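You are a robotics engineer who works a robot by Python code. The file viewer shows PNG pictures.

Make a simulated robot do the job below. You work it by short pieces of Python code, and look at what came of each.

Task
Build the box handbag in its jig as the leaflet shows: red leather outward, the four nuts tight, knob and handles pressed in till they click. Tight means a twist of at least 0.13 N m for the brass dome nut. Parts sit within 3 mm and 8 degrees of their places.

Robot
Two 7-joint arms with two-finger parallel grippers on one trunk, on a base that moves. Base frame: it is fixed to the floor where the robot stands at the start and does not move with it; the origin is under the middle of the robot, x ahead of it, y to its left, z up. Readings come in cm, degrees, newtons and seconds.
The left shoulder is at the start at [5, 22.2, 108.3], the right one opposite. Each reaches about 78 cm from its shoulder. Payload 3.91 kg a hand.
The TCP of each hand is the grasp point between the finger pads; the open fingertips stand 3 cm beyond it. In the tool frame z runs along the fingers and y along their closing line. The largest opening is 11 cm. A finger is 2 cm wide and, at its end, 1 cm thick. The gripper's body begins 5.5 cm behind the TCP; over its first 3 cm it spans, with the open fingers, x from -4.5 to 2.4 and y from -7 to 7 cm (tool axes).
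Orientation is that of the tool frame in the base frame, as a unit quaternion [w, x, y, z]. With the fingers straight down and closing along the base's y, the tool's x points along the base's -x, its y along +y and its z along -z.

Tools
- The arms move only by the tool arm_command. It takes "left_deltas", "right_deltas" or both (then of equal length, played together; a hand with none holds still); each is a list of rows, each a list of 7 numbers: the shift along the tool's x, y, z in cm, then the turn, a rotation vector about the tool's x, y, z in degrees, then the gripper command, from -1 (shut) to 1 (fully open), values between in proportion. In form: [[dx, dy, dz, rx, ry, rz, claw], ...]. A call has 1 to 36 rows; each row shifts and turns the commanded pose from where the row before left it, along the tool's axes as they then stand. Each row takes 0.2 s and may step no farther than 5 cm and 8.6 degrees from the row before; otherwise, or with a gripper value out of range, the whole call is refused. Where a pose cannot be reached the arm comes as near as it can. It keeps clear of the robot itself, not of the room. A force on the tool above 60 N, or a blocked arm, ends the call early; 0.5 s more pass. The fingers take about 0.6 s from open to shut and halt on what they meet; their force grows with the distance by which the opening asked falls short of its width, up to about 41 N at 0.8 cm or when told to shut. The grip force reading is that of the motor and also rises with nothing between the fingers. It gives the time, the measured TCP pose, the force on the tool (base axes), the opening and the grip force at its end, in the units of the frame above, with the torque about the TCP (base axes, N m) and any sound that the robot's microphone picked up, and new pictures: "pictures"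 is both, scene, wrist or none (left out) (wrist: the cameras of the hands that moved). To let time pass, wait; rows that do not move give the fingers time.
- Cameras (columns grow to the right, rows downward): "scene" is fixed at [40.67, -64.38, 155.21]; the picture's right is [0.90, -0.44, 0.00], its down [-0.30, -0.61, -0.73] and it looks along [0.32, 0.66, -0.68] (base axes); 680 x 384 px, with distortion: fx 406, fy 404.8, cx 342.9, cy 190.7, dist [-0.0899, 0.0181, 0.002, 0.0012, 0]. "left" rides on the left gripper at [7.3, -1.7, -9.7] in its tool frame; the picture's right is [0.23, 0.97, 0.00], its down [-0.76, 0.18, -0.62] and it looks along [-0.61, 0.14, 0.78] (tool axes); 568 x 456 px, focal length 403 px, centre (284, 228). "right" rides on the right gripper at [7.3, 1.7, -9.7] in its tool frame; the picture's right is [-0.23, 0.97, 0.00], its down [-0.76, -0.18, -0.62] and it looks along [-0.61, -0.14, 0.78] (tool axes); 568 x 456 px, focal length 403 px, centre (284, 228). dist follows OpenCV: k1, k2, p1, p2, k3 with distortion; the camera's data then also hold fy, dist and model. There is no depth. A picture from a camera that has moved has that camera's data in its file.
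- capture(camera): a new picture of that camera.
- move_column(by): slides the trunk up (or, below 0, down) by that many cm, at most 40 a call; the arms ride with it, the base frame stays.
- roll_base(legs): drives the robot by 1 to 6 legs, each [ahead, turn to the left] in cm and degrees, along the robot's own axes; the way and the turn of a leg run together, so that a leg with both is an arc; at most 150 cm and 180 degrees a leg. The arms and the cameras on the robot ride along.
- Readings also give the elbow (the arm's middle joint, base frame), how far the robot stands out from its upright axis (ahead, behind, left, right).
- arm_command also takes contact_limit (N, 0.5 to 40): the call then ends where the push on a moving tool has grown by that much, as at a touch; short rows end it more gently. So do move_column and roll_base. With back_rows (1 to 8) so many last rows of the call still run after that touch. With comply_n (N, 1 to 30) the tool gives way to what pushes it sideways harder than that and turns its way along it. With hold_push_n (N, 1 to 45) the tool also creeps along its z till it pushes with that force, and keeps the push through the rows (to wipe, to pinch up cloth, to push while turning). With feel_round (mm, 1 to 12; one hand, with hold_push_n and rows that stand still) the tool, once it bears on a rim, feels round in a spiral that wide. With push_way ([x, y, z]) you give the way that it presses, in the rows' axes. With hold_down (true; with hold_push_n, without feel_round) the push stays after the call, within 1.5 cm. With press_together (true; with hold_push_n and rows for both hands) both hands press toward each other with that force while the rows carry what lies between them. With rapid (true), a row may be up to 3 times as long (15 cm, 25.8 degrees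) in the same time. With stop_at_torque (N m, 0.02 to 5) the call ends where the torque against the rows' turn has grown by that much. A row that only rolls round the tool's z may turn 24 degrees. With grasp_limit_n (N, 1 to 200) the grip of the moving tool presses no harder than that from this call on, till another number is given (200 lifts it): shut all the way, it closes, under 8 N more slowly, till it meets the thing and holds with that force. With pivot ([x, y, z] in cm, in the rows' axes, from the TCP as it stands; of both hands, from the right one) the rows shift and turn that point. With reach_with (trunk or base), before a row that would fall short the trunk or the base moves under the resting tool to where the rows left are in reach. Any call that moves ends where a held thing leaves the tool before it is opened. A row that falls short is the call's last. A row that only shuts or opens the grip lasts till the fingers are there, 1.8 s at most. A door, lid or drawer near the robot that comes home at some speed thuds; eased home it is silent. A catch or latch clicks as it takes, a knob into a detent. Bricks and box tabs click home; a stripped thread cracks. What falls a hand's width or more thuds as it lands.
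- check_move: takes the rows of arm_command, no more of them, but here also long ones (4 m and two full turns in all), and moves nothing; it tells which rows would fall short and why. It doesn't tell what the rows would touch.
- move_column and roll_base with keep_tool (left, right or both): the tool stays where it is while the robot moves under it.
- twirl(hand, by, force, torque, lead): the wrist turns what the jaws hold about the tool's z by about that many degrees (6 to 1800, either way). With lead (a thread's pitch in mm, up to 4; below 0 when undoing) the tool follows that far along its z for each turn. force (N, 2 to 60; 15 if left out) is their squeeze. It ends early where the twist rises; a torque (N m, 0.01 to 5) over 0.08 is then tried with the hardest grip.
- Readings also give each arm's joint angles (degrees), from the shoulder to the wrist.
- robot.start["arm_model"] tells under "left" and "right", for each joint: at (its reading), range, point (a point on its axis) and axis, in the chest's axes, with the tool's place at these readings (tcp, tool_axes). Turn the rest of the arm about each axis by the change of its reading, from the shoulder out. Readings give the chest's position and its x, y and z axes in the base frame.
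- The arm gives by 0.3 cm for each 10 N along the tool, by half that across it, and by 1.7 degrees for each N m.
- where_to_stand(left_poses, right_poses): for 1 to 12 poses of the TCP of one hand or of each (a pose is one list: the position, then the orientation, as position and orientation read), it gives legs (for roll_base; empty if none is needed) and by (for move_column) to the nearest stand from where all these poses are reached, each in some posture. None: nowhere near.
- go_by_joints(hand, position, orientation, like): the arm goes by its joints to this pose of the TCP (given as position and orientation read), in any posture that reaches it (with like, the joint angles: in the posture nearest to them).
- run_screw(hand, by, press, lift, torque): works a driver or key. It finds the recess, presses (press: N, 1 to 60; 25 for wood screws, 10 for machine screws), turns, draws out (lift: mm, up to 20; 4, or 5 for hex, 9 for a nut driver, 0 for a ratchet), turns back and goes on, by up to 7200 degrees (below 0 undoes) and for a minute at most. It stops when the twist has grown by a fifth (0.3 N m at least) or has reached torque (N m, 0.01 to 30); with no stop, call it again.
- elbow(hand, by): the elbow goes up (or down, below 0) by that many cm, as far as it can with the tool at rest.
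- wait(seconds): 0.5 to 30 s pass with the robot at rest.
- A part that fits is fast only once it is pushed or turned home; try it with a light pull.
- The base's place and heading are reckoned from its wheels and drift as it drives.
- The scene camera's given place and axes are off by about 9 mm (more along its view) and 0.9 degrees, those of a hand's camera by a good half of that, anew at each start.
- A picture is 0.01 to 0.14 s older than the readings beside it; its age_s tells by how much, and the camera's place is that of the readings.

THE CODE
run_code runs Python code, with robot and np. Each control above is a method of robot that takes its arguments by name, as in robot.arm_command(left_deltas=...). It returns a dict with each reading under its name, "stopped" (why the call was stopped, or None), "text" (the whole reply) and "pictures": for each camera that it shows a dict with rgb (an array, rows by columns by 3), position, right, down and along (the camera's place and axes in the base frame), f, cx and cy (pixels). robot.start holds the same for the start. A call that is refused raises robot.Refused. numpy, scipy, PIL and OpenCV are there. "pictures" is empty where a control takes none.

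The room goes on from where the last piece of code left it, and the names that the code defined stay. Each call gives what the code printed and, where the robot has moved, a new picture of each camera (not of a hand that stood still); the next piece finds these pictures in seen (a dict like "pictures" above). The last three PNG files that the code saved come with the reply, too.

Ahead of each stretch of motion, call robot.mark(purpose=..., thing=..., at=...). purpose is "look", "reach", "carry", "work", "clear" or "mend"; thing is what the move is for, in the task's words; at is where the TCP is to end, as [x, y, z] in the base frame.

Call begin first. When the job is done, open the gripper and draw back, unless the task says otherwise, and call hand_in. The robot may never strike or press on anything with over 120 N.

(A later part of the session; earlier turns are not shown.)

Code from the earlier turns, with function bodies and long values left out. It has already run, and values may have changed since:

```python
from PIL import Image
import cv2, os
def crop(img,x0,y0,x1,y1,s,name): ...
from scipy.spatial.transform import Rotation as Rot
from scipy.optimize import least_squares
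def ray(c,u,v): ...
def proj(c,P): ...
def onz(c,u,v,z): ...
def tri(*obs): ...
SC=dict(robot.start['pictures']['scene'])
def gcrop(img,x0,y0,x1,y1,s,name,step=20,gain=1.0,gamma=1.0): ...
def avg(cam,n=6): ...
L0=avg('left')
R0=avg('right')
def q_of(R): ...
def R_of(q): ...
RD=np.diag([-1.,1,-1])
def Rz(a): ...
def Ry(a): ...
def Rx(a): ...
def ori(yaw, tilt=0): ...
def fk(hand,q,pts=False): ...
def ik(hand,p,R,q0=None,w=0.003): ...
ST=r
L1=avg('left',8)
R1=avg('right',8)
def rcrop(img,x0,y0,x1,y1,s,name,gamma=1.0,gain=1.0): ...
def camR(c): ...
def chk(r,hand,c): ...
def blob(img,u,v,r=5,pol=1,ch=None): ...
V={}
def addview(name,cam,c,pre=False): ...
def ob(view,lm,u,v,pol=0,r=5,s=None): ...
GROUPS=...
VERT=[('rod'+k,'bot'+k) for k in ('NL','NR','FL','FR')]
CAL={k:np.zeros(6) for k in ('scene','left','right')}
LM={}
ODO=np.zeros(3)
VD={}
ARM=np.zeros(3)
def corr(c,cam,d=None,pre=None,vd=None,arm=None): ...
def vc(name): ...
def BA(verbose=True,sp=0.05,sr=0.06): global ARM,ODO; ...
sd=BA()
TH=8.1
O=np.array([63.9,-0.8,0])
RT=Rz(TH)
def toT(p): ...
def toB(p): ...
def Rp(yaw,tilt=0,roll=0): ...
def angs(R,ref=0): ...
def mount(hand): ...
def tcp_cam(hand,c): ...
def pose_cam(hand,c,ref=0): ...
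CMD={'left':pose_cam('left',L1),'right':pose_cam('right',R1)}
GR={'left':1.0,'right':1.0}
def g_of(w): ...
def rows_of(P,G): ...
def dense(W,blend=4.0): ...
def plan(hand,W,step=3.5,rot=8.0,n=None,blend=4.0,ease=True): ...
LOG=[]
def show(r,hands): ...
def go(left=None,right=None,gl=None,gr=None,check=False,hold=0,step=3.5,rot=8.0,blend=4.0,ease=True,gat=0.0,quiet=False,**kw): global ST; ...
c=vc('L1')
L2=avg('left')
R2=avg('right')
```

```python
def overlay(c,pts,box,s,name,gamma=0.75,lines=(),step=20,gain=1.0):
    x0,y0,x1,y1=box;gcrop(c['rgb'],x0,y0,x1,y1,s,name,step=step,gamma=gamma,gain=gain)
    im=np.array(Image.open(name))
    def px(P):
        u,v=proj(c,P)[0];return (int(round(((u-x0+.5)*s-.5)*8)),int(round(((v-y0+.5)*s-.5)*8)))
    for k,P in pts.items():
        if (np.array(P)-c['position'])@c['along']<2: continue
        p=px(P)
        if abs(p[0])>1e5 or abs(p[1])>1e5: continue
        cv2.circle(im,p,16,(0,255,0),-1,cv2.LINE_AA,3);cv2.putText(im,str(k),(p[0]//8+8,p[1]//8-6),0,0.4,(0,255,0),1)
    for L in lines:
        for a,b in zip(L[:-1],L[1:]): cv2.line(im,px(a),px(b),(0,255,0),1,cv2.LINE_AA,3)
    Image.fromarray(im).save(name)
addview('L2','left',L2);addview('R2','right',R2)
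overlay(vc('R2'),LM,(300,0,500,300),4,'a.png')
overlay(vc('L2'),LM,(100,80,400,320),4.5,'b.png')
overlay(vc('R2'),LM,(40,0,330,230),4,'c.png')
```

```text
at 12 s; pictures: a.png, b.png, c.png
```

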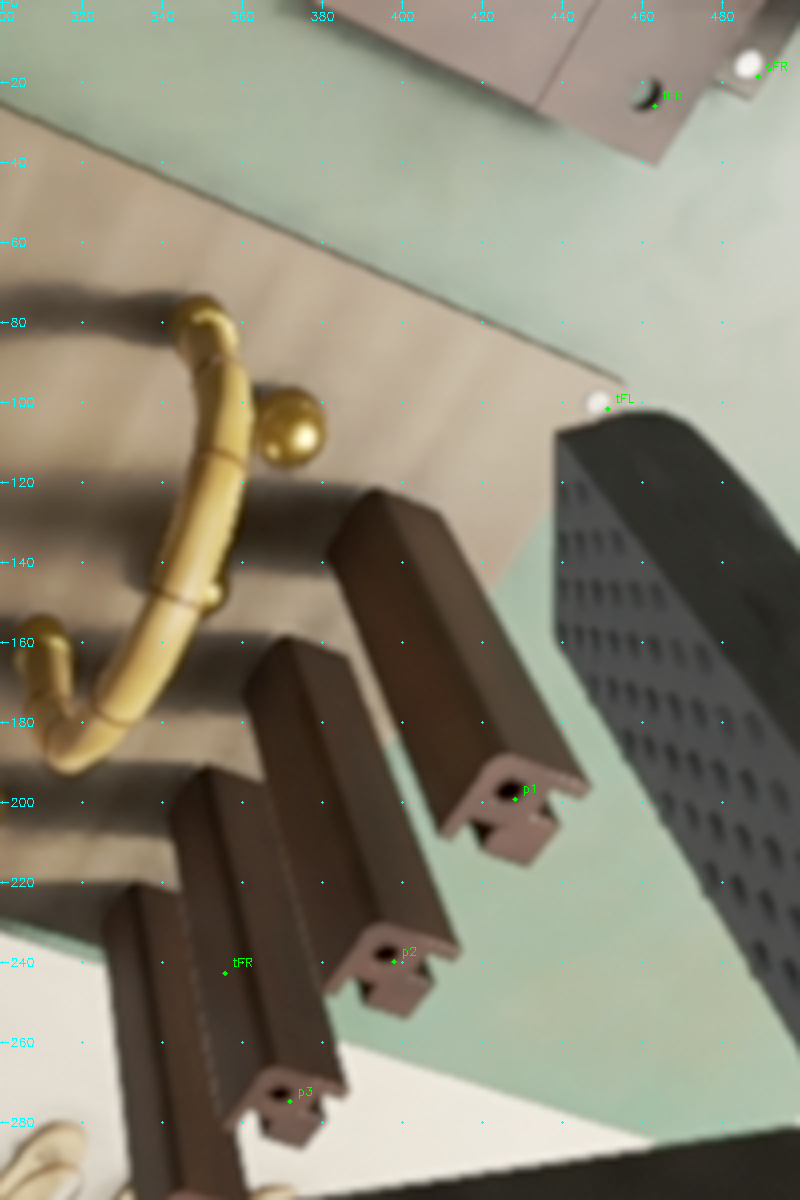

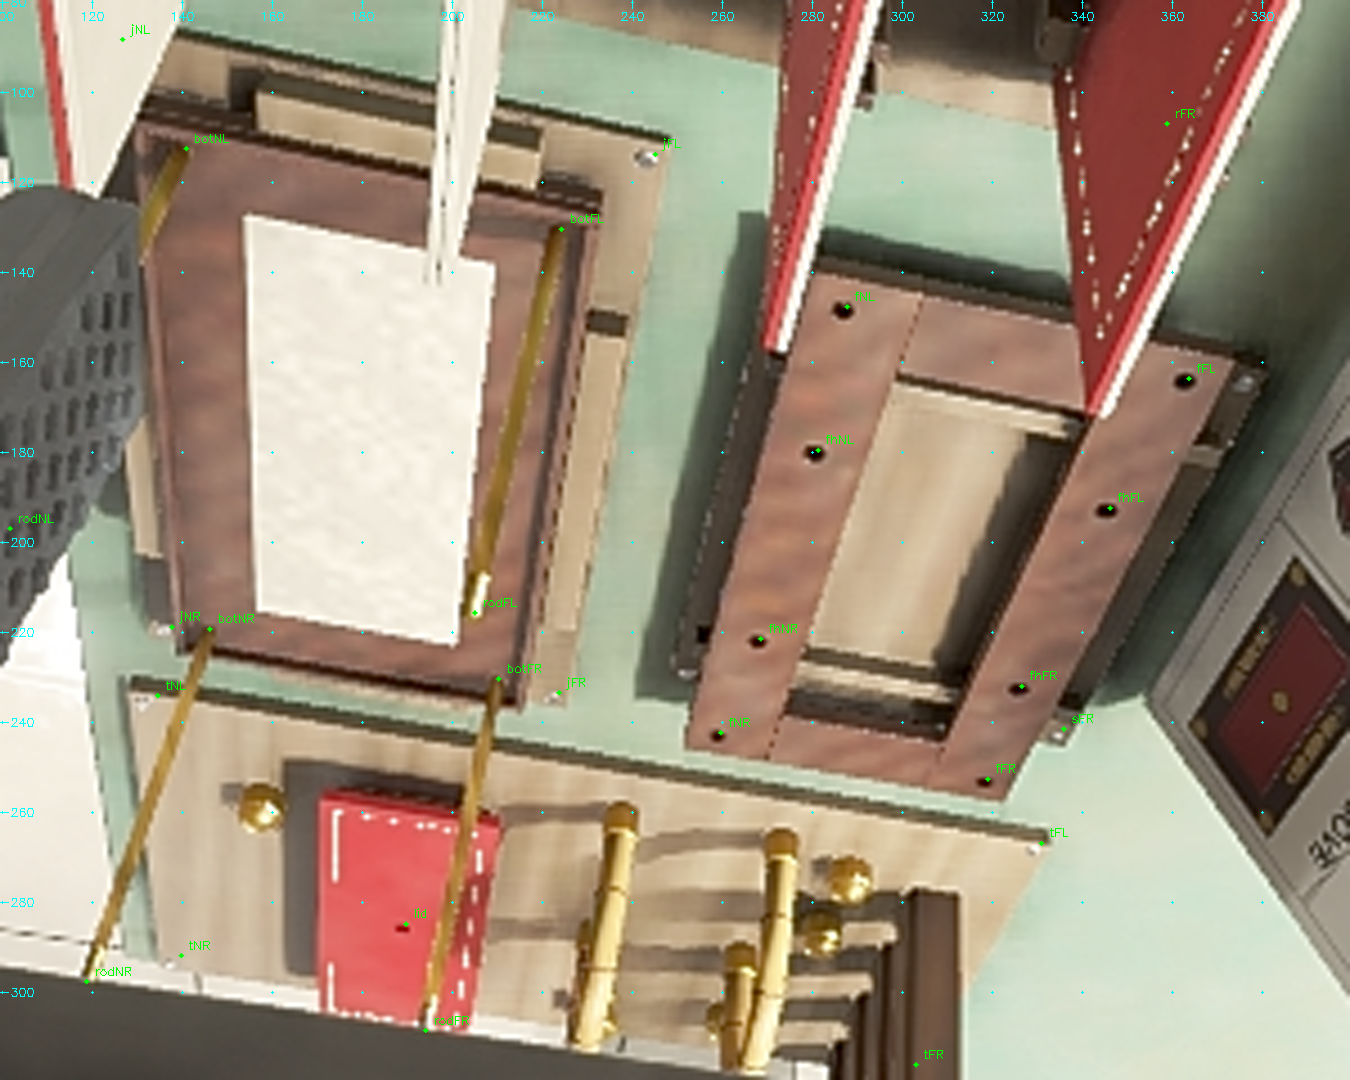

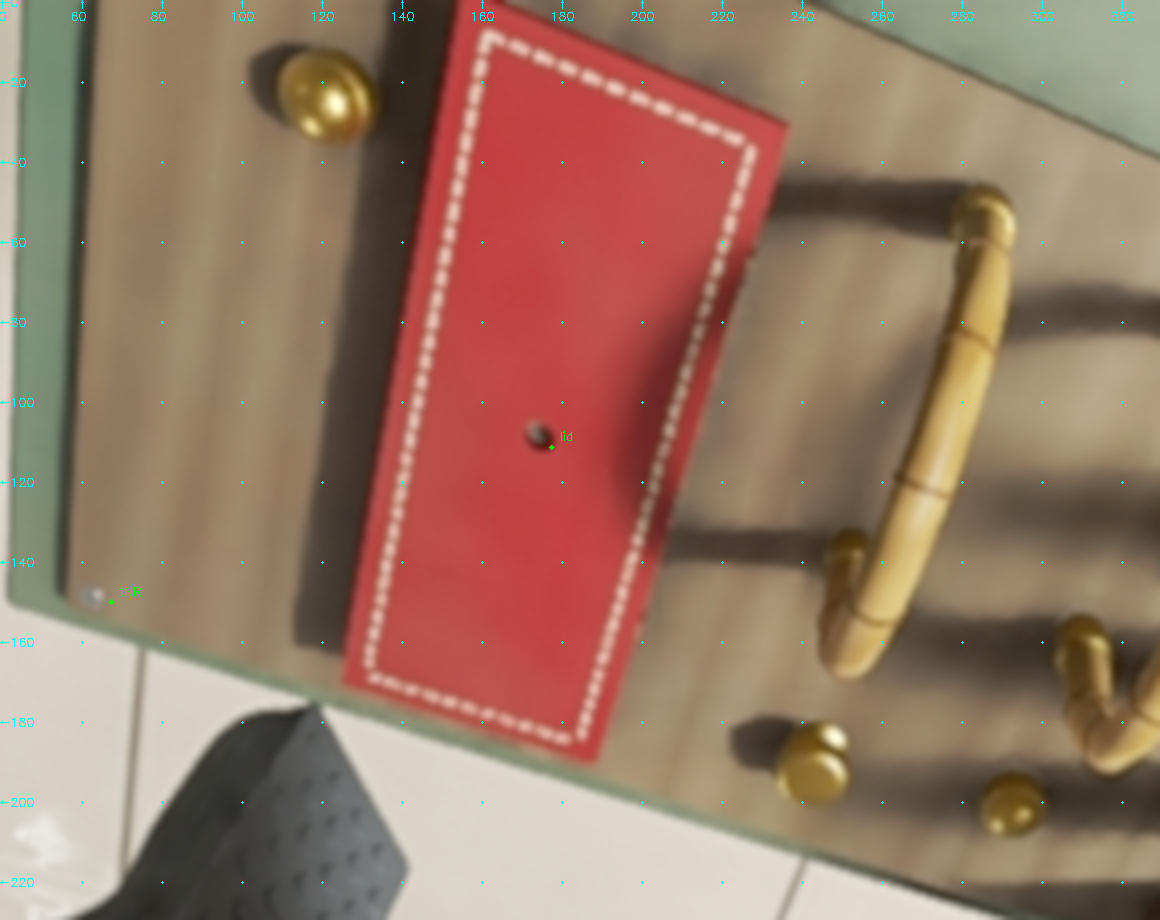

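```python
def auto(view,names,pol,r=4):
    c=vc(view)
    for k in names:
        u,v=proj(c,LM[k])[0];u,v=blob(V[view]['c']['rgb'],u,v,r,pol);V[view]['obs'][k]=(u,v,0.35)
for k,(u,v) in dict(p1=(426.6,197),p2=(395.7,237.7),p3=(369.3,272.7)).items(): ob('R2',k,u,v,-1,5)
for k,(u,v) in dict(sFR=(486.5,15.3),tFL=(449,100),tNR=(62.7,148.3)).items(): ob('R2',k,u,v,s=0.5)
ob('R2','fFR',461,22.7,s=0.5);ob('R2','lid',174.2,108.3,s=0.5)
auto('L2',['fNL','fhNL','fhNR','fNR','fFL','fhFL','fhFR','fFR','lid'],-1)
for k,(u,v) in dict(jFL=(243,114.3),jNR=(135.8,219.3),jFR=(222,234.5),tNL=(131.5,235.3),tFL=(329,268),sFR=(334.6,242.5)).items(): ob('L2',k,u,v,s=0.6)
for k,(u,v) in dict(rodFL=(205,215.8),botFL=(223,131),botNL=(139.3,113),botNR=(145,220),botFR=(209.3,231)).items(): ob('L2',k,u,v,s=1.0)
sd=BA(sp=0.06,sr=0.07)
for k in ['p1','p2','p3','p4','rodNL','rodNR','rodFL','rodFR','botFL','lid','fNL','fFR','jFL']: print(k,toT(LM[k]).round(2),sd[k].round(2))
def rect(c,z,x0,x1,y0,y1,name,ppc=100,gamma=0.7,grid=0.5,gain=1.0,pts=(),lines=()):
    # top-down rectified picture of the plane z; up = +x(T), left = +y(T)
    xs=np.arange(x1,x0,-1/ppc);ys=np.arange(y1,y0,-1/ppc);X,Y=np.meshgrid(xs,ys,indexing='ij')
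    uv=proj(c,toB(np.stack([X.ravel(),Y.ravel(),np.full(X.size,z)],1))).astype(np.float32)
    im=cv2.remap(c['rgb'],uv[:,0].reshape(X.shape),uv[:,1].reshape(X.shape),cv2.INTER_CUBIC)
    im=np.ascontiguousarray(np.clip((im/255.)**gamma*255*gain,0,255).astype(np.uint8))
    for x in np.arange(np.ceil(x0/grid)*grid,x1,grid):
        for y in np.arange(np.ceil(y0/grid)*grid,y1,grid): cv2.circle(im,(int(round((y1-y)*ppc)),int(round((x1-x)*ppc))),2 if (x%1==0 and y%1==0) else 1,(0,255,255),-1)
    for x in range(int(np.ceil(x0)),int(x1)+1): cv2.putText(im,str(x),(2,int((x1-x)*ppc)+4),0,0.4,(0,255,255),1)
    for y in range(int(np.ceil(y0)),int(y1)+1): cv2.putText(im,str(y),(int((y1-y)*ppc)-8,12),0,0.4,(0,255,255),1)
    pp=lambda p:(int(round((y1-p[1])*ppc)),int(round((x1-p[0])*ppc)))
    for p in pts: cv2.drawMarker(im,pp(p),(0,255,0),cv2.MARKER_CROSS,12,1)
    for L in lines:
        for a,b in zip(L[:-1],L[1:]): cv2.line(im,pp(a),pp(b),(0,255,0),1)
    if name: Image.fromarray(im).save(name)
    return im
zp=LM['p1'][2]
rect(vc('R2'),zp,21.5,26.5,-32.5,-19,'a.png')
```

```text
scene [-0.072 -0.477  0.734 -0.174  0.46   0.65 ] +- [0.31  0.361 0.369 0.172 0.169 0.166]
left [ 0.054 -0.235 -0.477  0.227 -0.044  0.1  ] +- [0.126 0.229 0.251 0.114 0.143 0.136]
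right [ 0.353  0.172  0.575  0.004 -0.166 -0.164] +- [0.152 0.212 0.259 0.132 0.159 0.143]
odo [ 0.113  0.019 -0.299] arm [-0.012  0.     0.001] cost 35.42632936050414
S rms 0.52 None [('botFL', [0.6, 3.0])]
L0 rms 0.22 [-0.002 -0.012 -0.003 -0.025 -0.01  -0.01 ] []
R0 rms 0.24 [ 0.003  0.012  0.017  0.009 -0.018  0.008] []
L1 rms 0.18 [-0.008  0.018  0.035  0.015 -0.024 -0.001] []
R1 rms 0.27 [-0.003 -0.015 -0.016 -0.044  0.017 -0.021] []
L2 rms 0.36 [-0.007 -0.005 -0.03   0.049 -0.004  0.009] []
R2 rms 0.18 [ 0.015 -0.003 -0.003  0.013 -0.018  0.014] []
p1 [ 23.63 -20.58  91.06] [0.14 0.12 0.32]
p2 [ 23.63 -25.06  91.06] [0.14 0.13 0.32]
p3 [ 23.64 -29.54  91.06] [0.15 0.15 0.32]
p4 [ 23.62 -34.08  91.07] [0.19 0.17 0.32]
rodNL [-4.95 10.27 93.62] [0.12 0.12 0.3 ]
rodNR [-5.08 -9.85 93.61] [0.13 0.14 0.3 ]
rodFL [ 5.06 10.25 93.6 ] [0.09 0.09 0.3 ]
rodFR [ 5.02 -9.8  93.61] [0.11 0.11 0.3 ]
botFL [ 5.02 10.26 79.63] [0.09 0.1  0.31]
lid [  2.63 -26.06  80.54] [0.11 0.12 0.31]
fNL [13.08 10.14 80.24] [0.09 0.09 0.31]
fFR [23.12 -9.86 80.22] [0.11 0.1  0.31]
jFL [ 7.11 12.27 78.28] [0.09 0.09 0.31]
at 12 s; pictures: a.png
```

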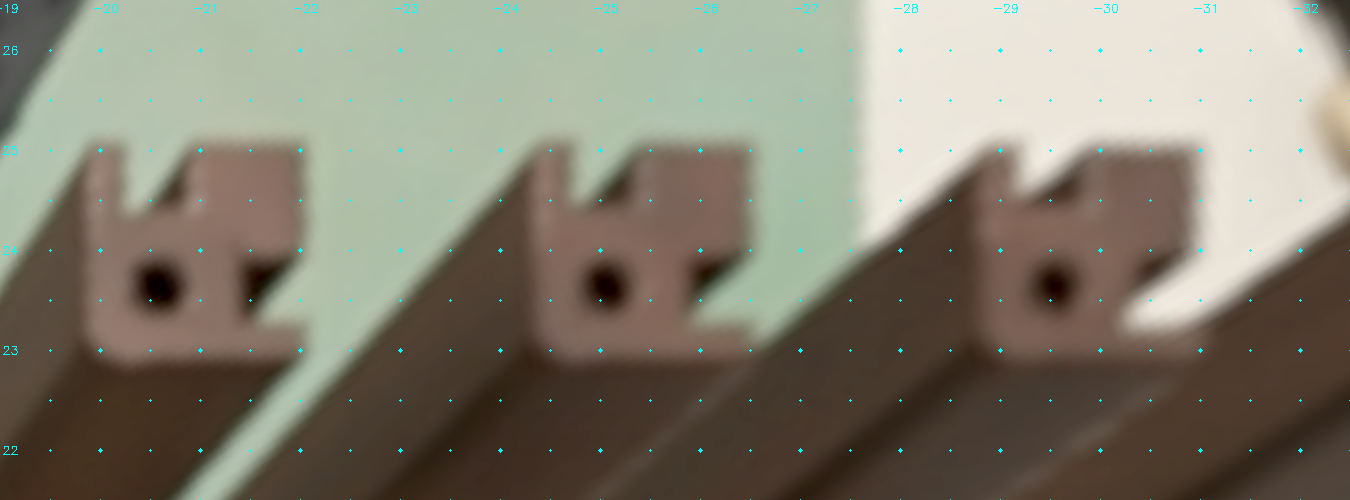

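```python
def camtool(hand,img=None):
    m,Rm=mount(hand);d=CAL[hand];p=m+Rm@d[:3];R=Rm@Rot.from_rotvec(np.radians(d[3:])).as_matrix()
    return dict(position=p,right=R[:,0],down=R[:,1],along=R[:,2],f=402.8,cx=284.,cy=228.,rgb=img)
def onplane(c,u,v,ax,val):
    o,d=ray(c,u,v);return o+d*(val-o[ax])/d[ax]
ct=camtool('right');print(ct['position'])
for (u,v,y) in [(118.5,175.7,-5.5),(141,216,-5.5),(438.3,107.5,5.5),(438.3,159,5.5)]: print(onplane(ct,u,v,1,y))
ct=camtool('left');print(ct['position'])
a=np.hstack([L2['rgb'][100:240,70:160],L2['rgb'][150:290,390:480]]);
gcrop(L1['rgb'],80,100,180,220,6,'a.png',gamma=0.6,step=10);gcrop(L1['rgb'],390,170,490,290,6,'b.png',gamma=0.6,step=10)
PP=go(right=[[23.97,-34.4,98,-90],[23.97,-34.4,91,-90]],check=True)
```

```text
[ 6.746  1.927 -9.357]
[ 0.837 -5.5    2.915]
[-0.978 -5.5    2.9  ]
[0.852 5.5   2.95 ]
[-0.996  5.5    2.907]
[ 7.787 -1.75  -9.927]
rows 11 every row is in reach
at 12 s; pictures: scene, a.png, b.png
```

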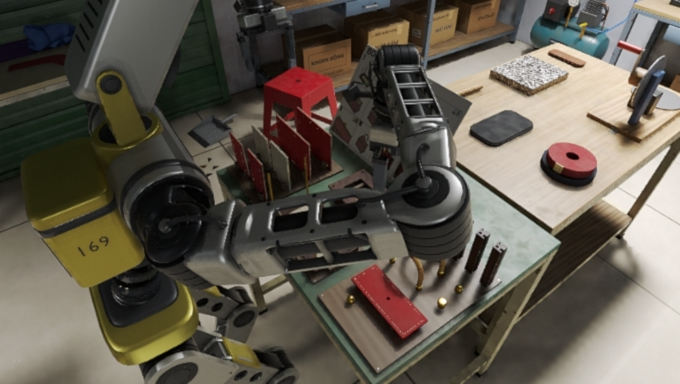

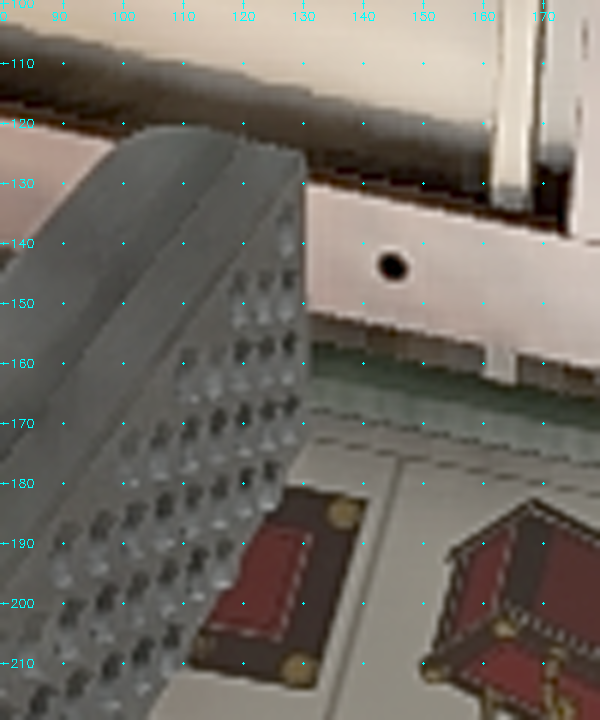

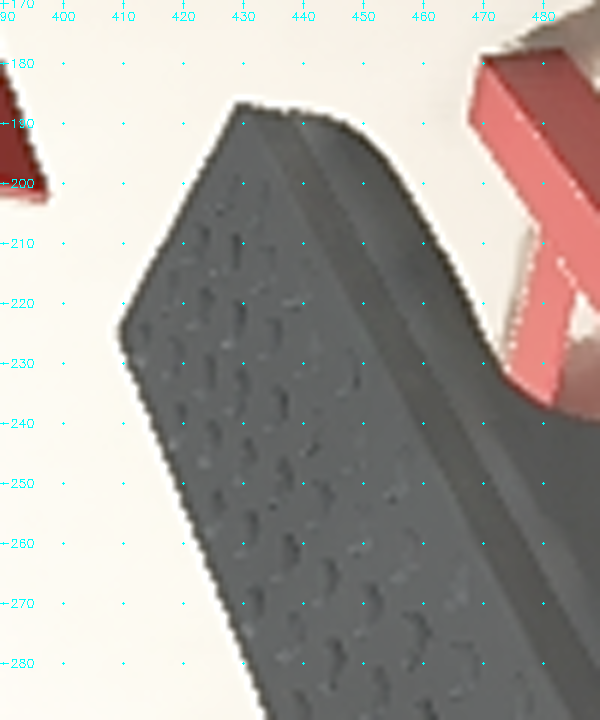

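```python
FING={'right':[(118.5,175.7,1,-5.5),(141,216,-1,-5.5),(438.3,107.5,1,5.5),(438.3,159,-1,5.5)],
      'left':[(130.3,125.3,1,-5.5),(130.6,173,-1,-5.5),(429,186.3,1,5.5),(409,225,-1,5.5)]}
FP=np.array([0.92,2.97])
def BA(verbose=True,sp=0.06,sr=0.07,last=4):
    global ODO,ARM,FP
    names=sorted({l for v in V.values() for l in v['obs']})
    for l in names:
        if l not in LM:
            o=[(vc(n),)+v['obs'][l][:2] for n,v in V.items() if l in v['obs']]
            LM[l]=tri(*o)[0] if len(o)>1 else onz(*o[0],78.4)
    vn=[n for n in V if V[n]['cam']!='scene' and V[n]['obs']]
    x0=np.r_[CAL['scene'],CAL['left'],CAL['right'],ODO,ARM,np.concatenate([VD.get(n,np.zeros(6)) for n in vn]),np.concatenate([LM[l] for l in names]),FP]
    ix={l:i for i,l in enumerate(names)};nv=len(vn);MT={h:mount(h) for h in FING}
    PRE={n:(list(v['obs']),np.array(list(v['obs'].values())),[ix[l] for l in v['obs']]) for n,v in V.items() if v['obs']}
    def f(x,det=False):
        cal=dict(scene=x[:6],left=x[6:12],right=x[12:18]);odo=x[18:21];arm=x[21:24];vd=x[24:24+6*nv].reshape(-1,6);P=x[24+6*nv:-2].reshape(-1,3);fp=x[-2:]
        res=[x[:6]/[.6,.6,1,.6,.6,.6],x[6:18]/np.tile([.35,.35,.5,.35,.35,.35],2),odo/[1,1,1],arm/0.05,(vd/([sp]*3+[sr]*3)).ravel(),(fp-[0.95,2.97])/[0.1,0.06]];D={}
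        for n,(ls,Ob,ii) in PRE.items():
            v=V[n];c=corr(v['c'],v['cam'],cal[v['cam']],odo if v['pre'] else None,vd[vn.index(n)] if n in vn else None,arm)
            e=proj(c,P[ii])-Ob[:,:2];D[n]=(ls,e);res.append((e/Ob[:,2:]).ravel())
        for h,F in FING.items():
            m,Rm=MT[h];d=cal[h];R=Rm@Rot.from_rotvec(np.radians(d[3:])).as_matrix();F=np.array(F)
            c=dict(position=m+Rm@d[:3],right=R[:,0],down=R[:,1],along=R[:,2],f=402.8,cx=283.5+.5,cy=228.)
            e=proj(c,np.c_[F[:,2]*fp[0],F[:,3],np.full(len(F),fp[1])])-F[:,:2];D['F'+h]=(list(range(len(F))),e);res.append(e.ravel()/0.8)
        for g in GROUPS:
            z=P[[ix[l] for l in g if l in ix],2]
            if len(z): res.append((z-z.mean())/0.03)
        for a,b in VERT:
            if a in ix and b in ix: res.append((P[ix[a],:2]-P[ix[b],:2])/0.05)
        return D if det else np.concatenate(res)
    s=least_squares(f,x0,loss='soft_l1',f_scale=2.0,max_nfev=25);x=s.x
    CAL.update(scene=x[:6],left=x[6:12],right=x[12:18]);ODO=x[18:21];ARM=x[21:24];FP=x[-2:]
    for i,n in enumerate(vn): VD[n]=x[24+6*i:30+6*i]
    for l in names: LM[l]=x[24+6*nv+3*ix[l]:][:3]
    sd=np.sqrt(np.diag(np.linalg.pinv(s.jac.T@s.jac)))
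    if verbose:
        for i,k in enumerate(CAL): print(k,CAL[k],'+-',sd[6*i:6*i+6])
        print('arm',ARM,'fp',FP,'cost',s.cost)
        for n,(ls,e) in list(f(x,True).items())[-last-2:]: print(n,'rms %.2f'%np.sqrt((e**2).mean()),VD.get(n),[(l,ee.round(1).tolist()) for l,ee in zip(ls,e) if np.hypot(*ee)>1.3])
    return {l:sd[24+6*nv+3*ix[l]:][:3] for l in names}
sd=BA()
def lm(*ks):
    for k in ks: print(k,toT(LM[k]).round(2),sd[k].round(2))
lm('p1','p2','p3','p4','rodNL','rodNR','rodFL','rodFR','botFL')
p=toT(LM['p4'])+[0.35,-0.35,0]
r=go(right=[[p[0],p[1],97,-90]],gr=g_of(5.0))
R3=avg('right');addview('R3','right',R3)
overlay(vc('R3'),LM,(130,0,450,300),3.5,'a.png')
```

```text
scene [-0.168 -0.461  0.805 -0.157  0.506  0.706] +- [0.286 0.307 0.259 0.168 0.157 0.143]
left [ 0.103 -0.151 -0.451  0.274 -0.106  0.164] +- [0.033 0.048 0.06  0.096 0.097 0.092]
right [ 0.34   0.072  0.563 -0.058 -0.175 -0.089] +- [0.039 0.048 0.058 0.109 0.127 0.088]
arm [-0.021 -0.002 -0.008] fp [0.936 2.966] cost 37.58972210707925
L1 rms 0.19 [-0.01   0.006  0.028  0.011 -0.022  0.   ] []
R1 rms 0.28 [ 0.013 -0.004 -0.014 -0.035  0.015 -0.022] []
L2 rms 0.36 [-0.012  0.01  -0.037  0.053  0.001  0.015] []
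R2 rms 0.18 [ 0.008 -0.017  0.008 -0.001 -0.014  0.004] []
Fright rms 0.34 None []
Fleft rms 0.31 None []
p1 [ 23.58 -20.57  91.06] [0.12 0.09 0.15]
p2 [ 23.58 -25.04  91.06] [0.12 0.11 0.15]
p3 [ 23.58 -29.53  91.06] [0.13 0.13 0.15]
p4 [ 23.55 -34.07  91.06] [0.17 0.15 0.15]
rodNL [-4.93 10.3  93.63] [0.1  0.1  0.12]
rodNR [-5.1  -9.81 93.62] [0.12 0.12 0.12]
rodFL [ 5.06 10.27 93.61] [0.07 0.07 0.12]
rodFR [ 4.98 -9.78 93.62] [0.08 0.08 0.12]
botFL [ 5.03 10.27 79.65] [0.07 0.07 0.15]
right cmd [ 23.9  -34.42  97.   -90.     0.     0.  ] read [ 24.06 -34.27  96.62 -89.75  -0.09  -0.07] F [-0.5 -0.4 -0.5] M [-0.03  0.   -0.02] w 4.97 gf 0.0 q [95.6, 39.6, -101.8, 51.6, -81.4, 86.2, -78.5]
     cam [ 23.88 -34.35  96.61 -89.84  -0.08   0.04]
  t 14.8 stopped: None ["right joints allow a turn about the tool's z of: [250.0, -90.0]"] chest z 115.56
at 15 s; pictures: scene, right, a.png
```

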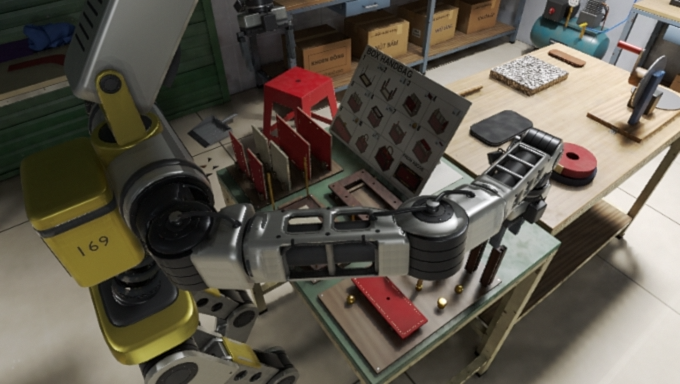

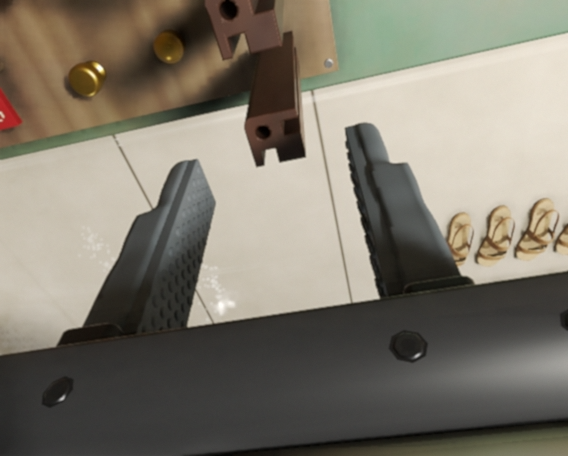

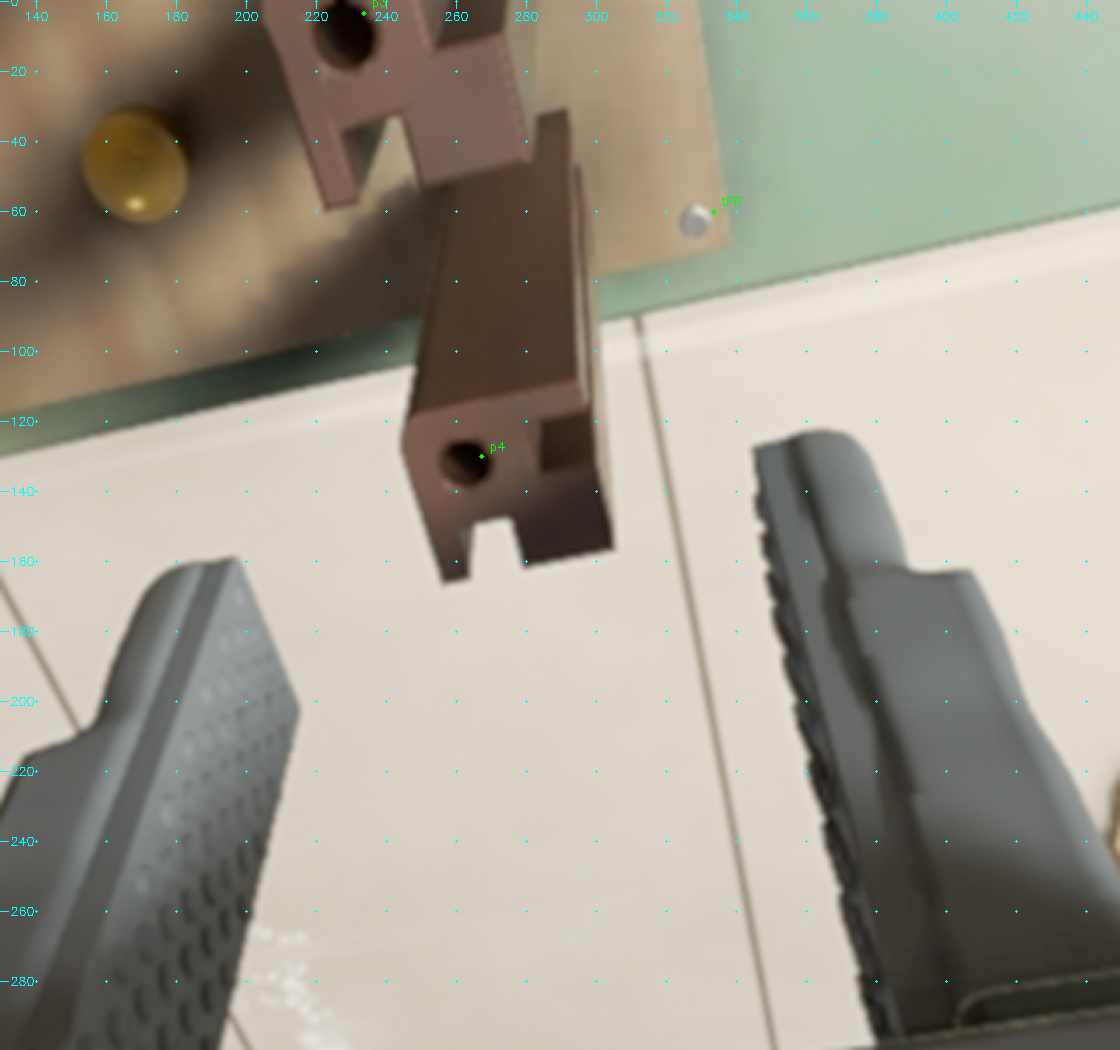

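```python
ob('R3','p4',262.3,132,s=0.6);ob('R3','p3',228,9,s=0.8);ob('R3','tFR',328,62.5,s=0.5)
FING['right']+=[(197,158.7,1,-2.5),(215,202,-1,-2.5),(344.5,127.3,1,2.5)]
sd=BA(last=3)
lm('p1','p2','p3','p4','rodNL','rodNR','rodFL','rodFR','botFL')
rect(vc('R3'),LM['p4'][2],21.5,26.5,-37,-28,'a.png',ppc=120)
def tcp_view(name):
    v=V[name];h=v['cam'];c=vc(name);ct=camtool(h);R=camR(c)@camR(ct).T;p=c['position']-R@ct['position'];return np.r_[toT(p),angs(R,CMD[h][3])]
print(tcp_view('R3'))
```

```text
scene [-0.207 -0.36   0.9   -0.117  0.521  0.851] +- [0.263 0.294 0.19  0.159 0.146 0.117]
left [ 0.123 -0.149 -0.44   0.289 -0.185  0.231] +- [0.032 0.047 0.059 0.094 0.091 0.088]
right [ 0.368  0.075  0.584 -0.015 -0.269 -0.02 ] +- [0.033 0.046 0.057 0.103 0.109 0.08 ]
arm [-0.018 -0.017 -0.013] fp [0.934 2.969] cost 43.91482084502407
L2 rms 0.36 [-0.008 -0.008 -0.035  0.038 -0.003  0.01 ] []
R2 rms 0.20 [-0.034 -0.046  0.012 -0.015  0.01  -0.024] []
R3 rms 0.19 [ 0.072  0.054 -0.006  0.013 -0.032  0.004] []
Fright rms 0.59 None [(6, [-1.4, 0.2])]
Fleft rms 0.35 None []
p1 [ 23.5  -20.62  91.03] [0.07 0.06 0.11]
p2 [ 23.48 -25.09  91.03] [0.08 0.07 0.11]
p3 [ 23.47 -29.6   91.03] [0.06 0.07 0.11]
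p4 [ 23.44 -34.07  91.04] [0.07 0.09 0.11]
rodNL [-4.94 10.31 93.63] [0.1  0.09 0.11]
rodNR [-5.15 -9.8  93.63] [0.11 0.12 0.12]
rodFL [ 5.04 10.24 93.62] [0.06 0.06 0.11]
rodFR [ 4.92 -9.79 93.63] [0.08 0.07 0.12]
botFL [ 5.   10.25 79.67] [0.07 0.07 0.13]
[ 23.962 -34.302  96.6   -89.833  -0.091   0.078]
at 15 s; pictures: a.png
```

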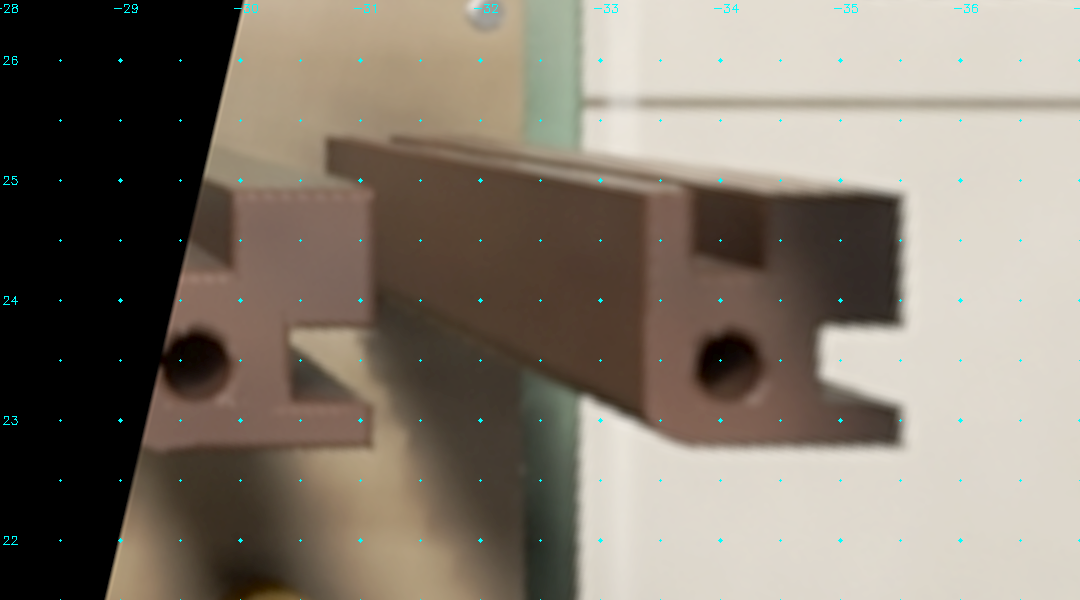

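```python
def grip(hand,g,n=2,**kw):
    global ST
    r=robot.arm_command(**{hand+'_deltas':[[0,0,0,0,0,0,g]]*n},pictures='wrist',**kw);GR[hand]=g;ST=r;show(r,[hand]);return r
r=go(right=[[23.79,-34.57,91.1,-90.15]],gr=g_of(3.6),step=2.0)
r=grip('right',-1,3)
R4=avg('right')
gcrop(R4['rgb'],160,40,400,300,4,'a.png',gamma=0.7,step=10)
```

```text
right cmd [ 23.79 -34.57  91.1  -90.15   0.     0.  ] read [ 24.13 -34.49  90.96 -89.75  -0.01  -0.16] F [-0.   0.4  0.4] M [ 0.02 -0.01 -0.03] w 3.58 gf 0.1 q [89.2, 39.0, -102.1, 50.2, -82.3, 80.1, -79.2]
     cam [ 23.94 -34.48  90.9  -89.77  -0.03  -0.02]
  t 15.9 stopped: None ["right joints allow a turn about the tool's z of: [250.0, -90.0]"] chest z 115.56
right cmd [ 23.79 -34.57  91.1  -90.15   0.     0.  ] read [ 24.14 -34.51  90.98 -90.15  -0.     0.  ] F [0.1 0.3 0.4] M [-0.03 -0.03  0.  ] w 2.11 gf 41.3 q [89.3, 39.0, -102.1, 50.3, -82.3, 80.0, -78.8]
     cam [ 23.9  -34.47  90.99 -90.21  -0.01   0.04]
  t 16.9 stopped: None ["right joints allow a turn about the tool's z of: [250.0, -90.0]"] chest z 115.56
at 17 s; pictures: scene, right, a.png
```

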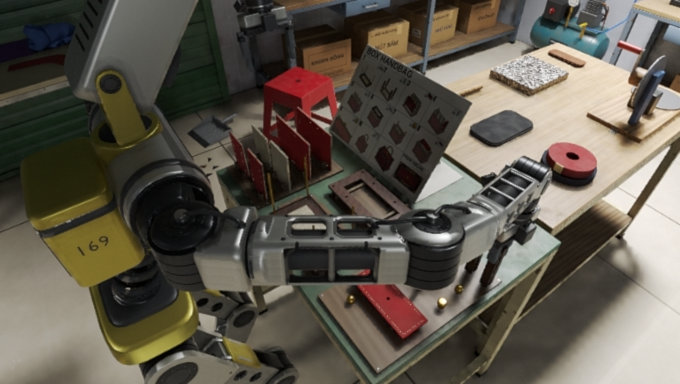

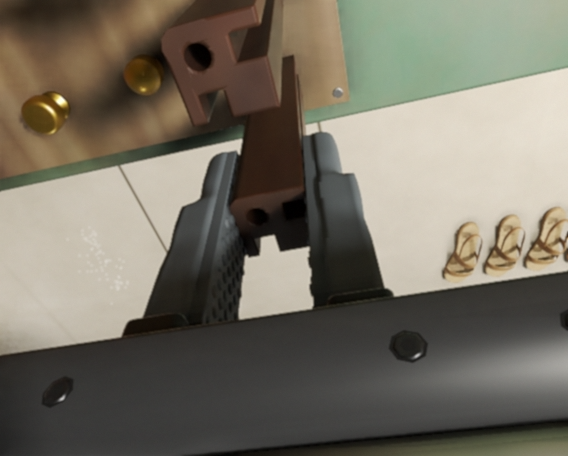

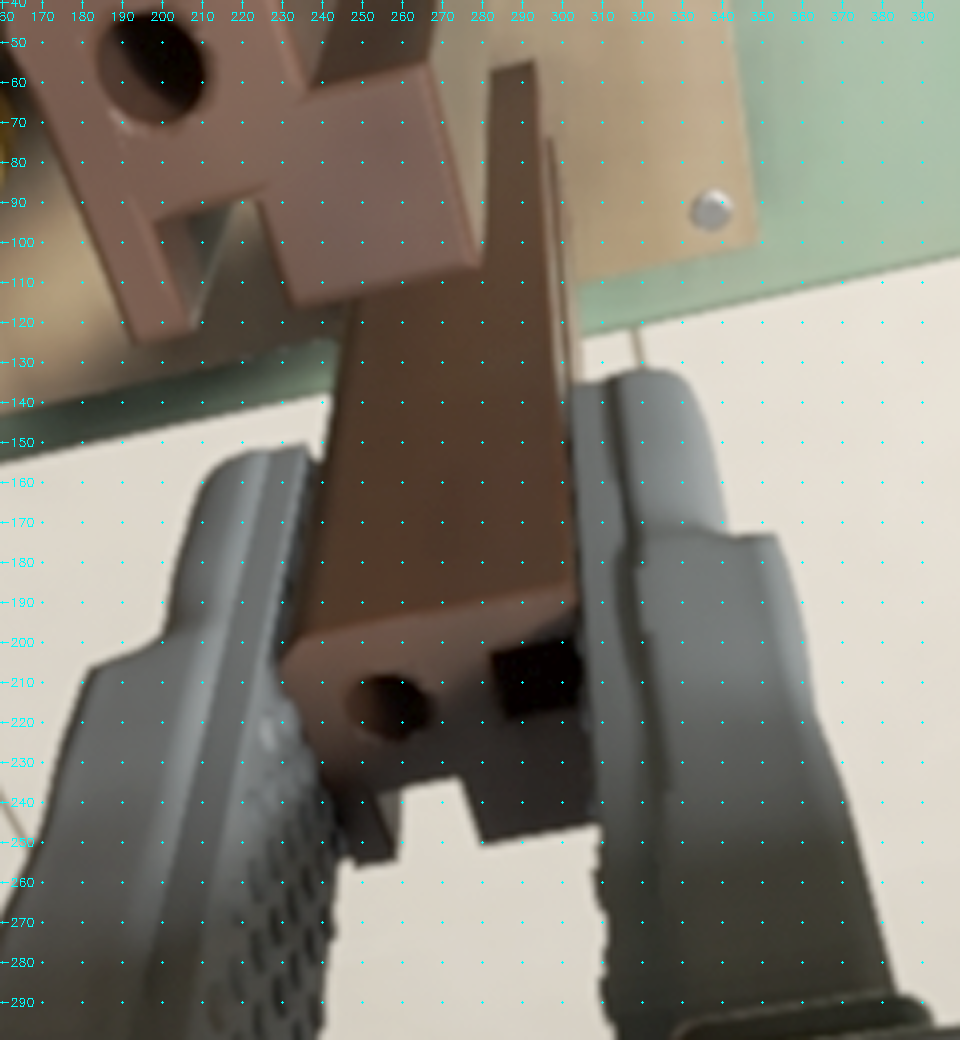

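```python
ct=camtool('right')
print('bottom corner',onplane(ct,293,54.5,0,1.07),'top corner',onplane(ct,303,185.5,0,1.07),'hole',onplane(ct,256.5,216.3,2,0.0))
rod=toT(LM['rodFL']);tgt=rod[:2]-[0.38,0.39]
robot.mark(purpose="carry",thing="corner post to the far-left rod",at=toB([*tgt,92]).round(1).tolist())
c0=CMD['right']
r=go(right=[[c0[0],c0[1],108.5,-90.15],[tgt[0],tgt[1],109,-180]],blend=4.5)
R5=avg('right');L5=avg('left');addview('R5','right',R5)
overlay(vc('R5'),LM,(130,0,450,300),3.5,'a.png')
gcrop(L5['rgb'],130,100,330,320,5,'b.png',gamma=0.7,step=10)
```

```text
bottom corner [ 1.07   0.99  12.005] top corner [ 1.07   1.092 -0.219] hole [ 0.207 -0.444  0.   ]
right cmd [   4.66    9.85  109.   -180.      0.      0.  ] read [   4.75    9.93  108.87 -179.95   -0.02   -0.23] F [0.  0.8 0.4] M [ 0.01 -0.    0.  ] w 2.11 gf 41.0 q [118.3, -1.2, -99.3, 81.0, -60.4, 85.4, 79.1]
     cam [   4.56    9.87  108.9  -179.98   -0.01   -0.22]
  t 21.4 stopped: None ["right joints allow a turn about the tool's z of: [120.0, -250.0]"] chest z 115.33
at 21 s; pictures: scene, right, a.png, b.png
```

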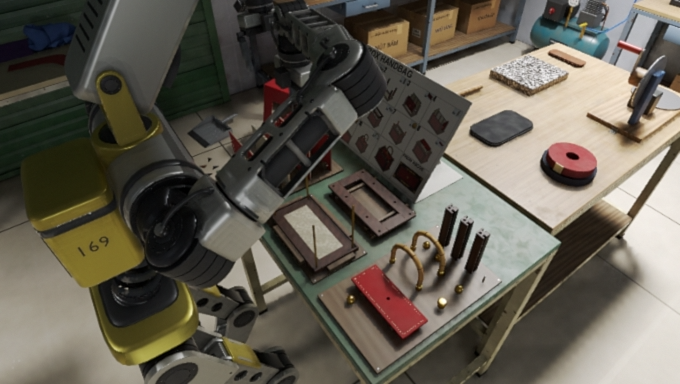

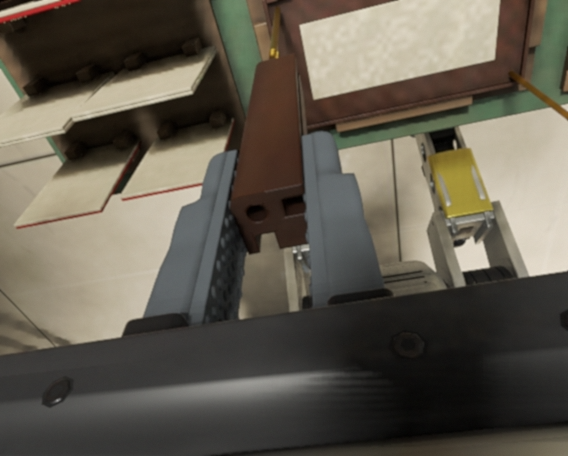

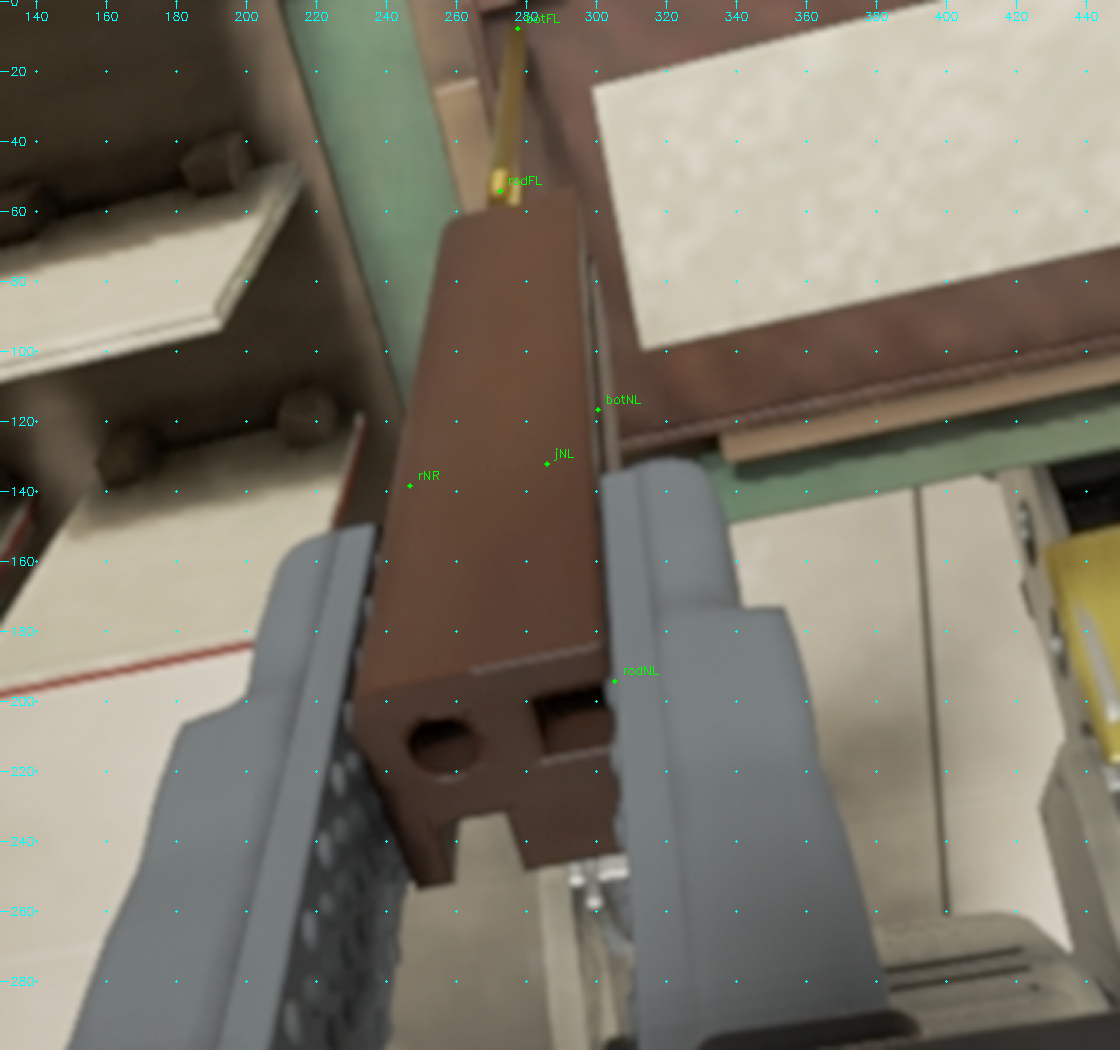

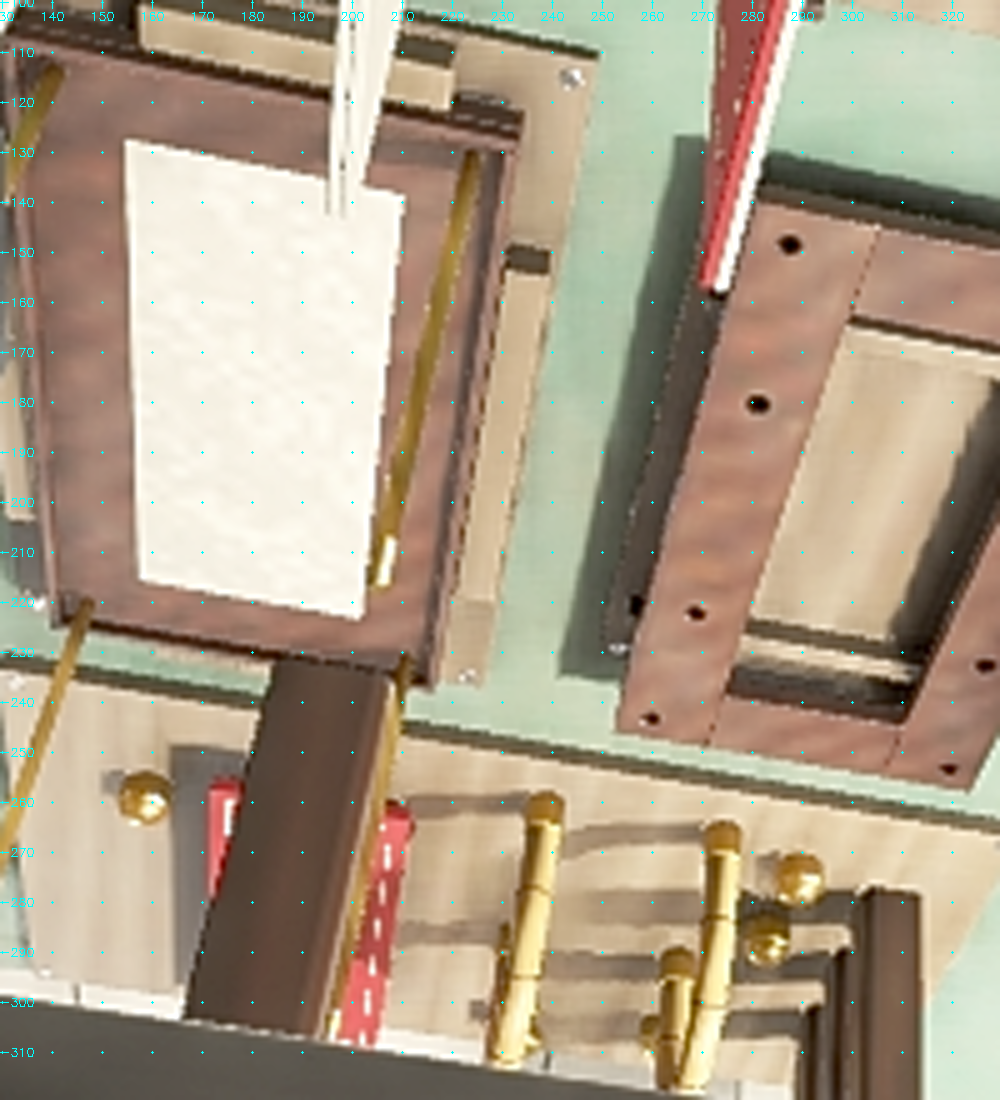

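```python
from scipy.ndimage import map_coordinates, gaussian_filter1d
from scipy.signal import find_peaks
def prof(c,A,B,lat,lo,hi,n=40,ds=0.01,frame='T'):
    A=np.array(A,float);B=np.array(B,float);lat=np.array(lat,float);s=np.arange(lo,hi,ds);t=np.linspace(0,1,n)
    P=(A+(B-A)*t[:,None,None]+lat*s[None,:,None]).reshape(-1,3)
    if frame=='T':P=toB(P)
    uv=proj(c,P)
    im=np.stack([map_coordinates(c['rgb'][...,k].astype(float),[uv[:,1],uv[:,0]],order=3,mode='nearest') for k in range(3)],1).reshape(n,len(s),3)
    return s,im.mean(0)
def edges(c,A,B,lat,lo,hi,k=3,frame='T',sig=1.5,**kw):
    s,p=prof(c,A,B,lat,lo,hi,frame=frame,**kw);d=gaussian_filter1d(p,sig,axis=0,order=1);g=np.linalg.norm(d,axis=1)
    pk,_=find_peaks(g);pk=pk[np.argsort(-g[pk])][:k]
    return [(round(float(s[i]),2),round(float(g[i]*np.sign(d[i].sum())),1)) for i in sorted(pk)]
def side(c,org,lat,lo,hi,z0,z1,name=None,ppc=60,gamma=0.7,frame='T',up=(0,0,1),marks=()):
    s=np.arange(lo,hi,1/ppc);z=np.arange(z1,z0,-1/ppc);org=np.array(org,float)
    P=(org+np.array(lat,float)*s[None,:,None]+np.array(up,float)*z[:,None,None]).reshape(-1,3)
    if frame=='T':P=toB(P)
    uv=proj(c,P).astype(np.float32);sh=(len(z),len(s))
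    im=cv2.remap(c['rgb'],uv[:,0].reshape(sh),uv[:,1].reshape(sh),cv2.INTER_CUBIC)
    im=np.ascontiguousarray(((im/255.)**gamma*255).astype(np.uint8))
    for zz in np.arange(np.ceil(z0),z1):
        cv2.putText(im,'%g'%zz,(2,int((z1-zz)*ppc)+4),0,0.4,(0,255,255),1)
        for ss in np.arange(np.ceil(lo*2)/2,hi,0.5): cv2.circle(im,(int(round((ss-lo)*ppc)),int(round((z1-zz)*ppc))),2 if ss%1==0 else 1,(0,255,255),-1)
    for ss in np.arange(np.ceil(lo),hi): cv2.putText(im,'%g'%ss,(int((ss-lo)*ppc)-5,12),0,0.4,(0,255,255),1)
    for m in marks: cv2.line(im,(int(round((m-lo)*ppc)),0),(int(round((m-lo)*ppc)),len(z)),(0,255,0),1)
    if name: Image.fromarray(im).save(name)
    return im
def hs(ims,name):
    h=max(i.shape[0] for i in ims);Image.fromarray(np.hstack([np.pad(i,((0,h-i.shape[0]),(0,6),(0,0))) for i in ims])).save(name)
cR=vc('R5');cL=corr(L5,'left',vd=VD['L2']);print(tcp_view('R5'),rod, toT(cR['position']),toT(cL['position']))
for z0,z1 in ((81,86),(87,92)):
    print('rod R',edges(cR,[rod[0],rod[1],z0],[rod[0],rod[1],z1],[0,1,0],-.6,.6),'rod L',edges(cL,[rod[0],rod[1],z0],[rod[0],rod[1],z1],[1,0,0],-.6,.6))
a=side(cR,[rod[0],rod[1],0],[0,1,0],-3,3,90,106);b=side(cR,[rod[0]+.69,rod[1],0],[0,1,0],-3,3,94,110)
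c_=side(cL,[rod[0],rod[1],0],[1,0,0],-3,3,88,104);d=side(cL,[rod[0],rod[1]+.69,0],[1,0,0],-3,3,88,104)
hs([a,b,c_,d],'a.png')
```

```text
[   4.561    9.868  108.905 -179.984   -0.013   -0.217] [ 5.04  10.241 93.616] [ 11.37    7.878 118.189] [  7.377  41.734 120.055]
rod R [(-0.56, -1.5), (-0.24, 1.9), (0.28, -1.9)] rod L [(-0.34, -4.6), (0.02, 3.7), (0.52, -3.0)]
rod R [(-0.28, 1.4), (0.14, 1.6), (0.47, 1.3)] rod L [(-0.54, -5.4), (-0.29, -4.4), (0.1, 6.2)]
at 21 s; pictures: a.png
```

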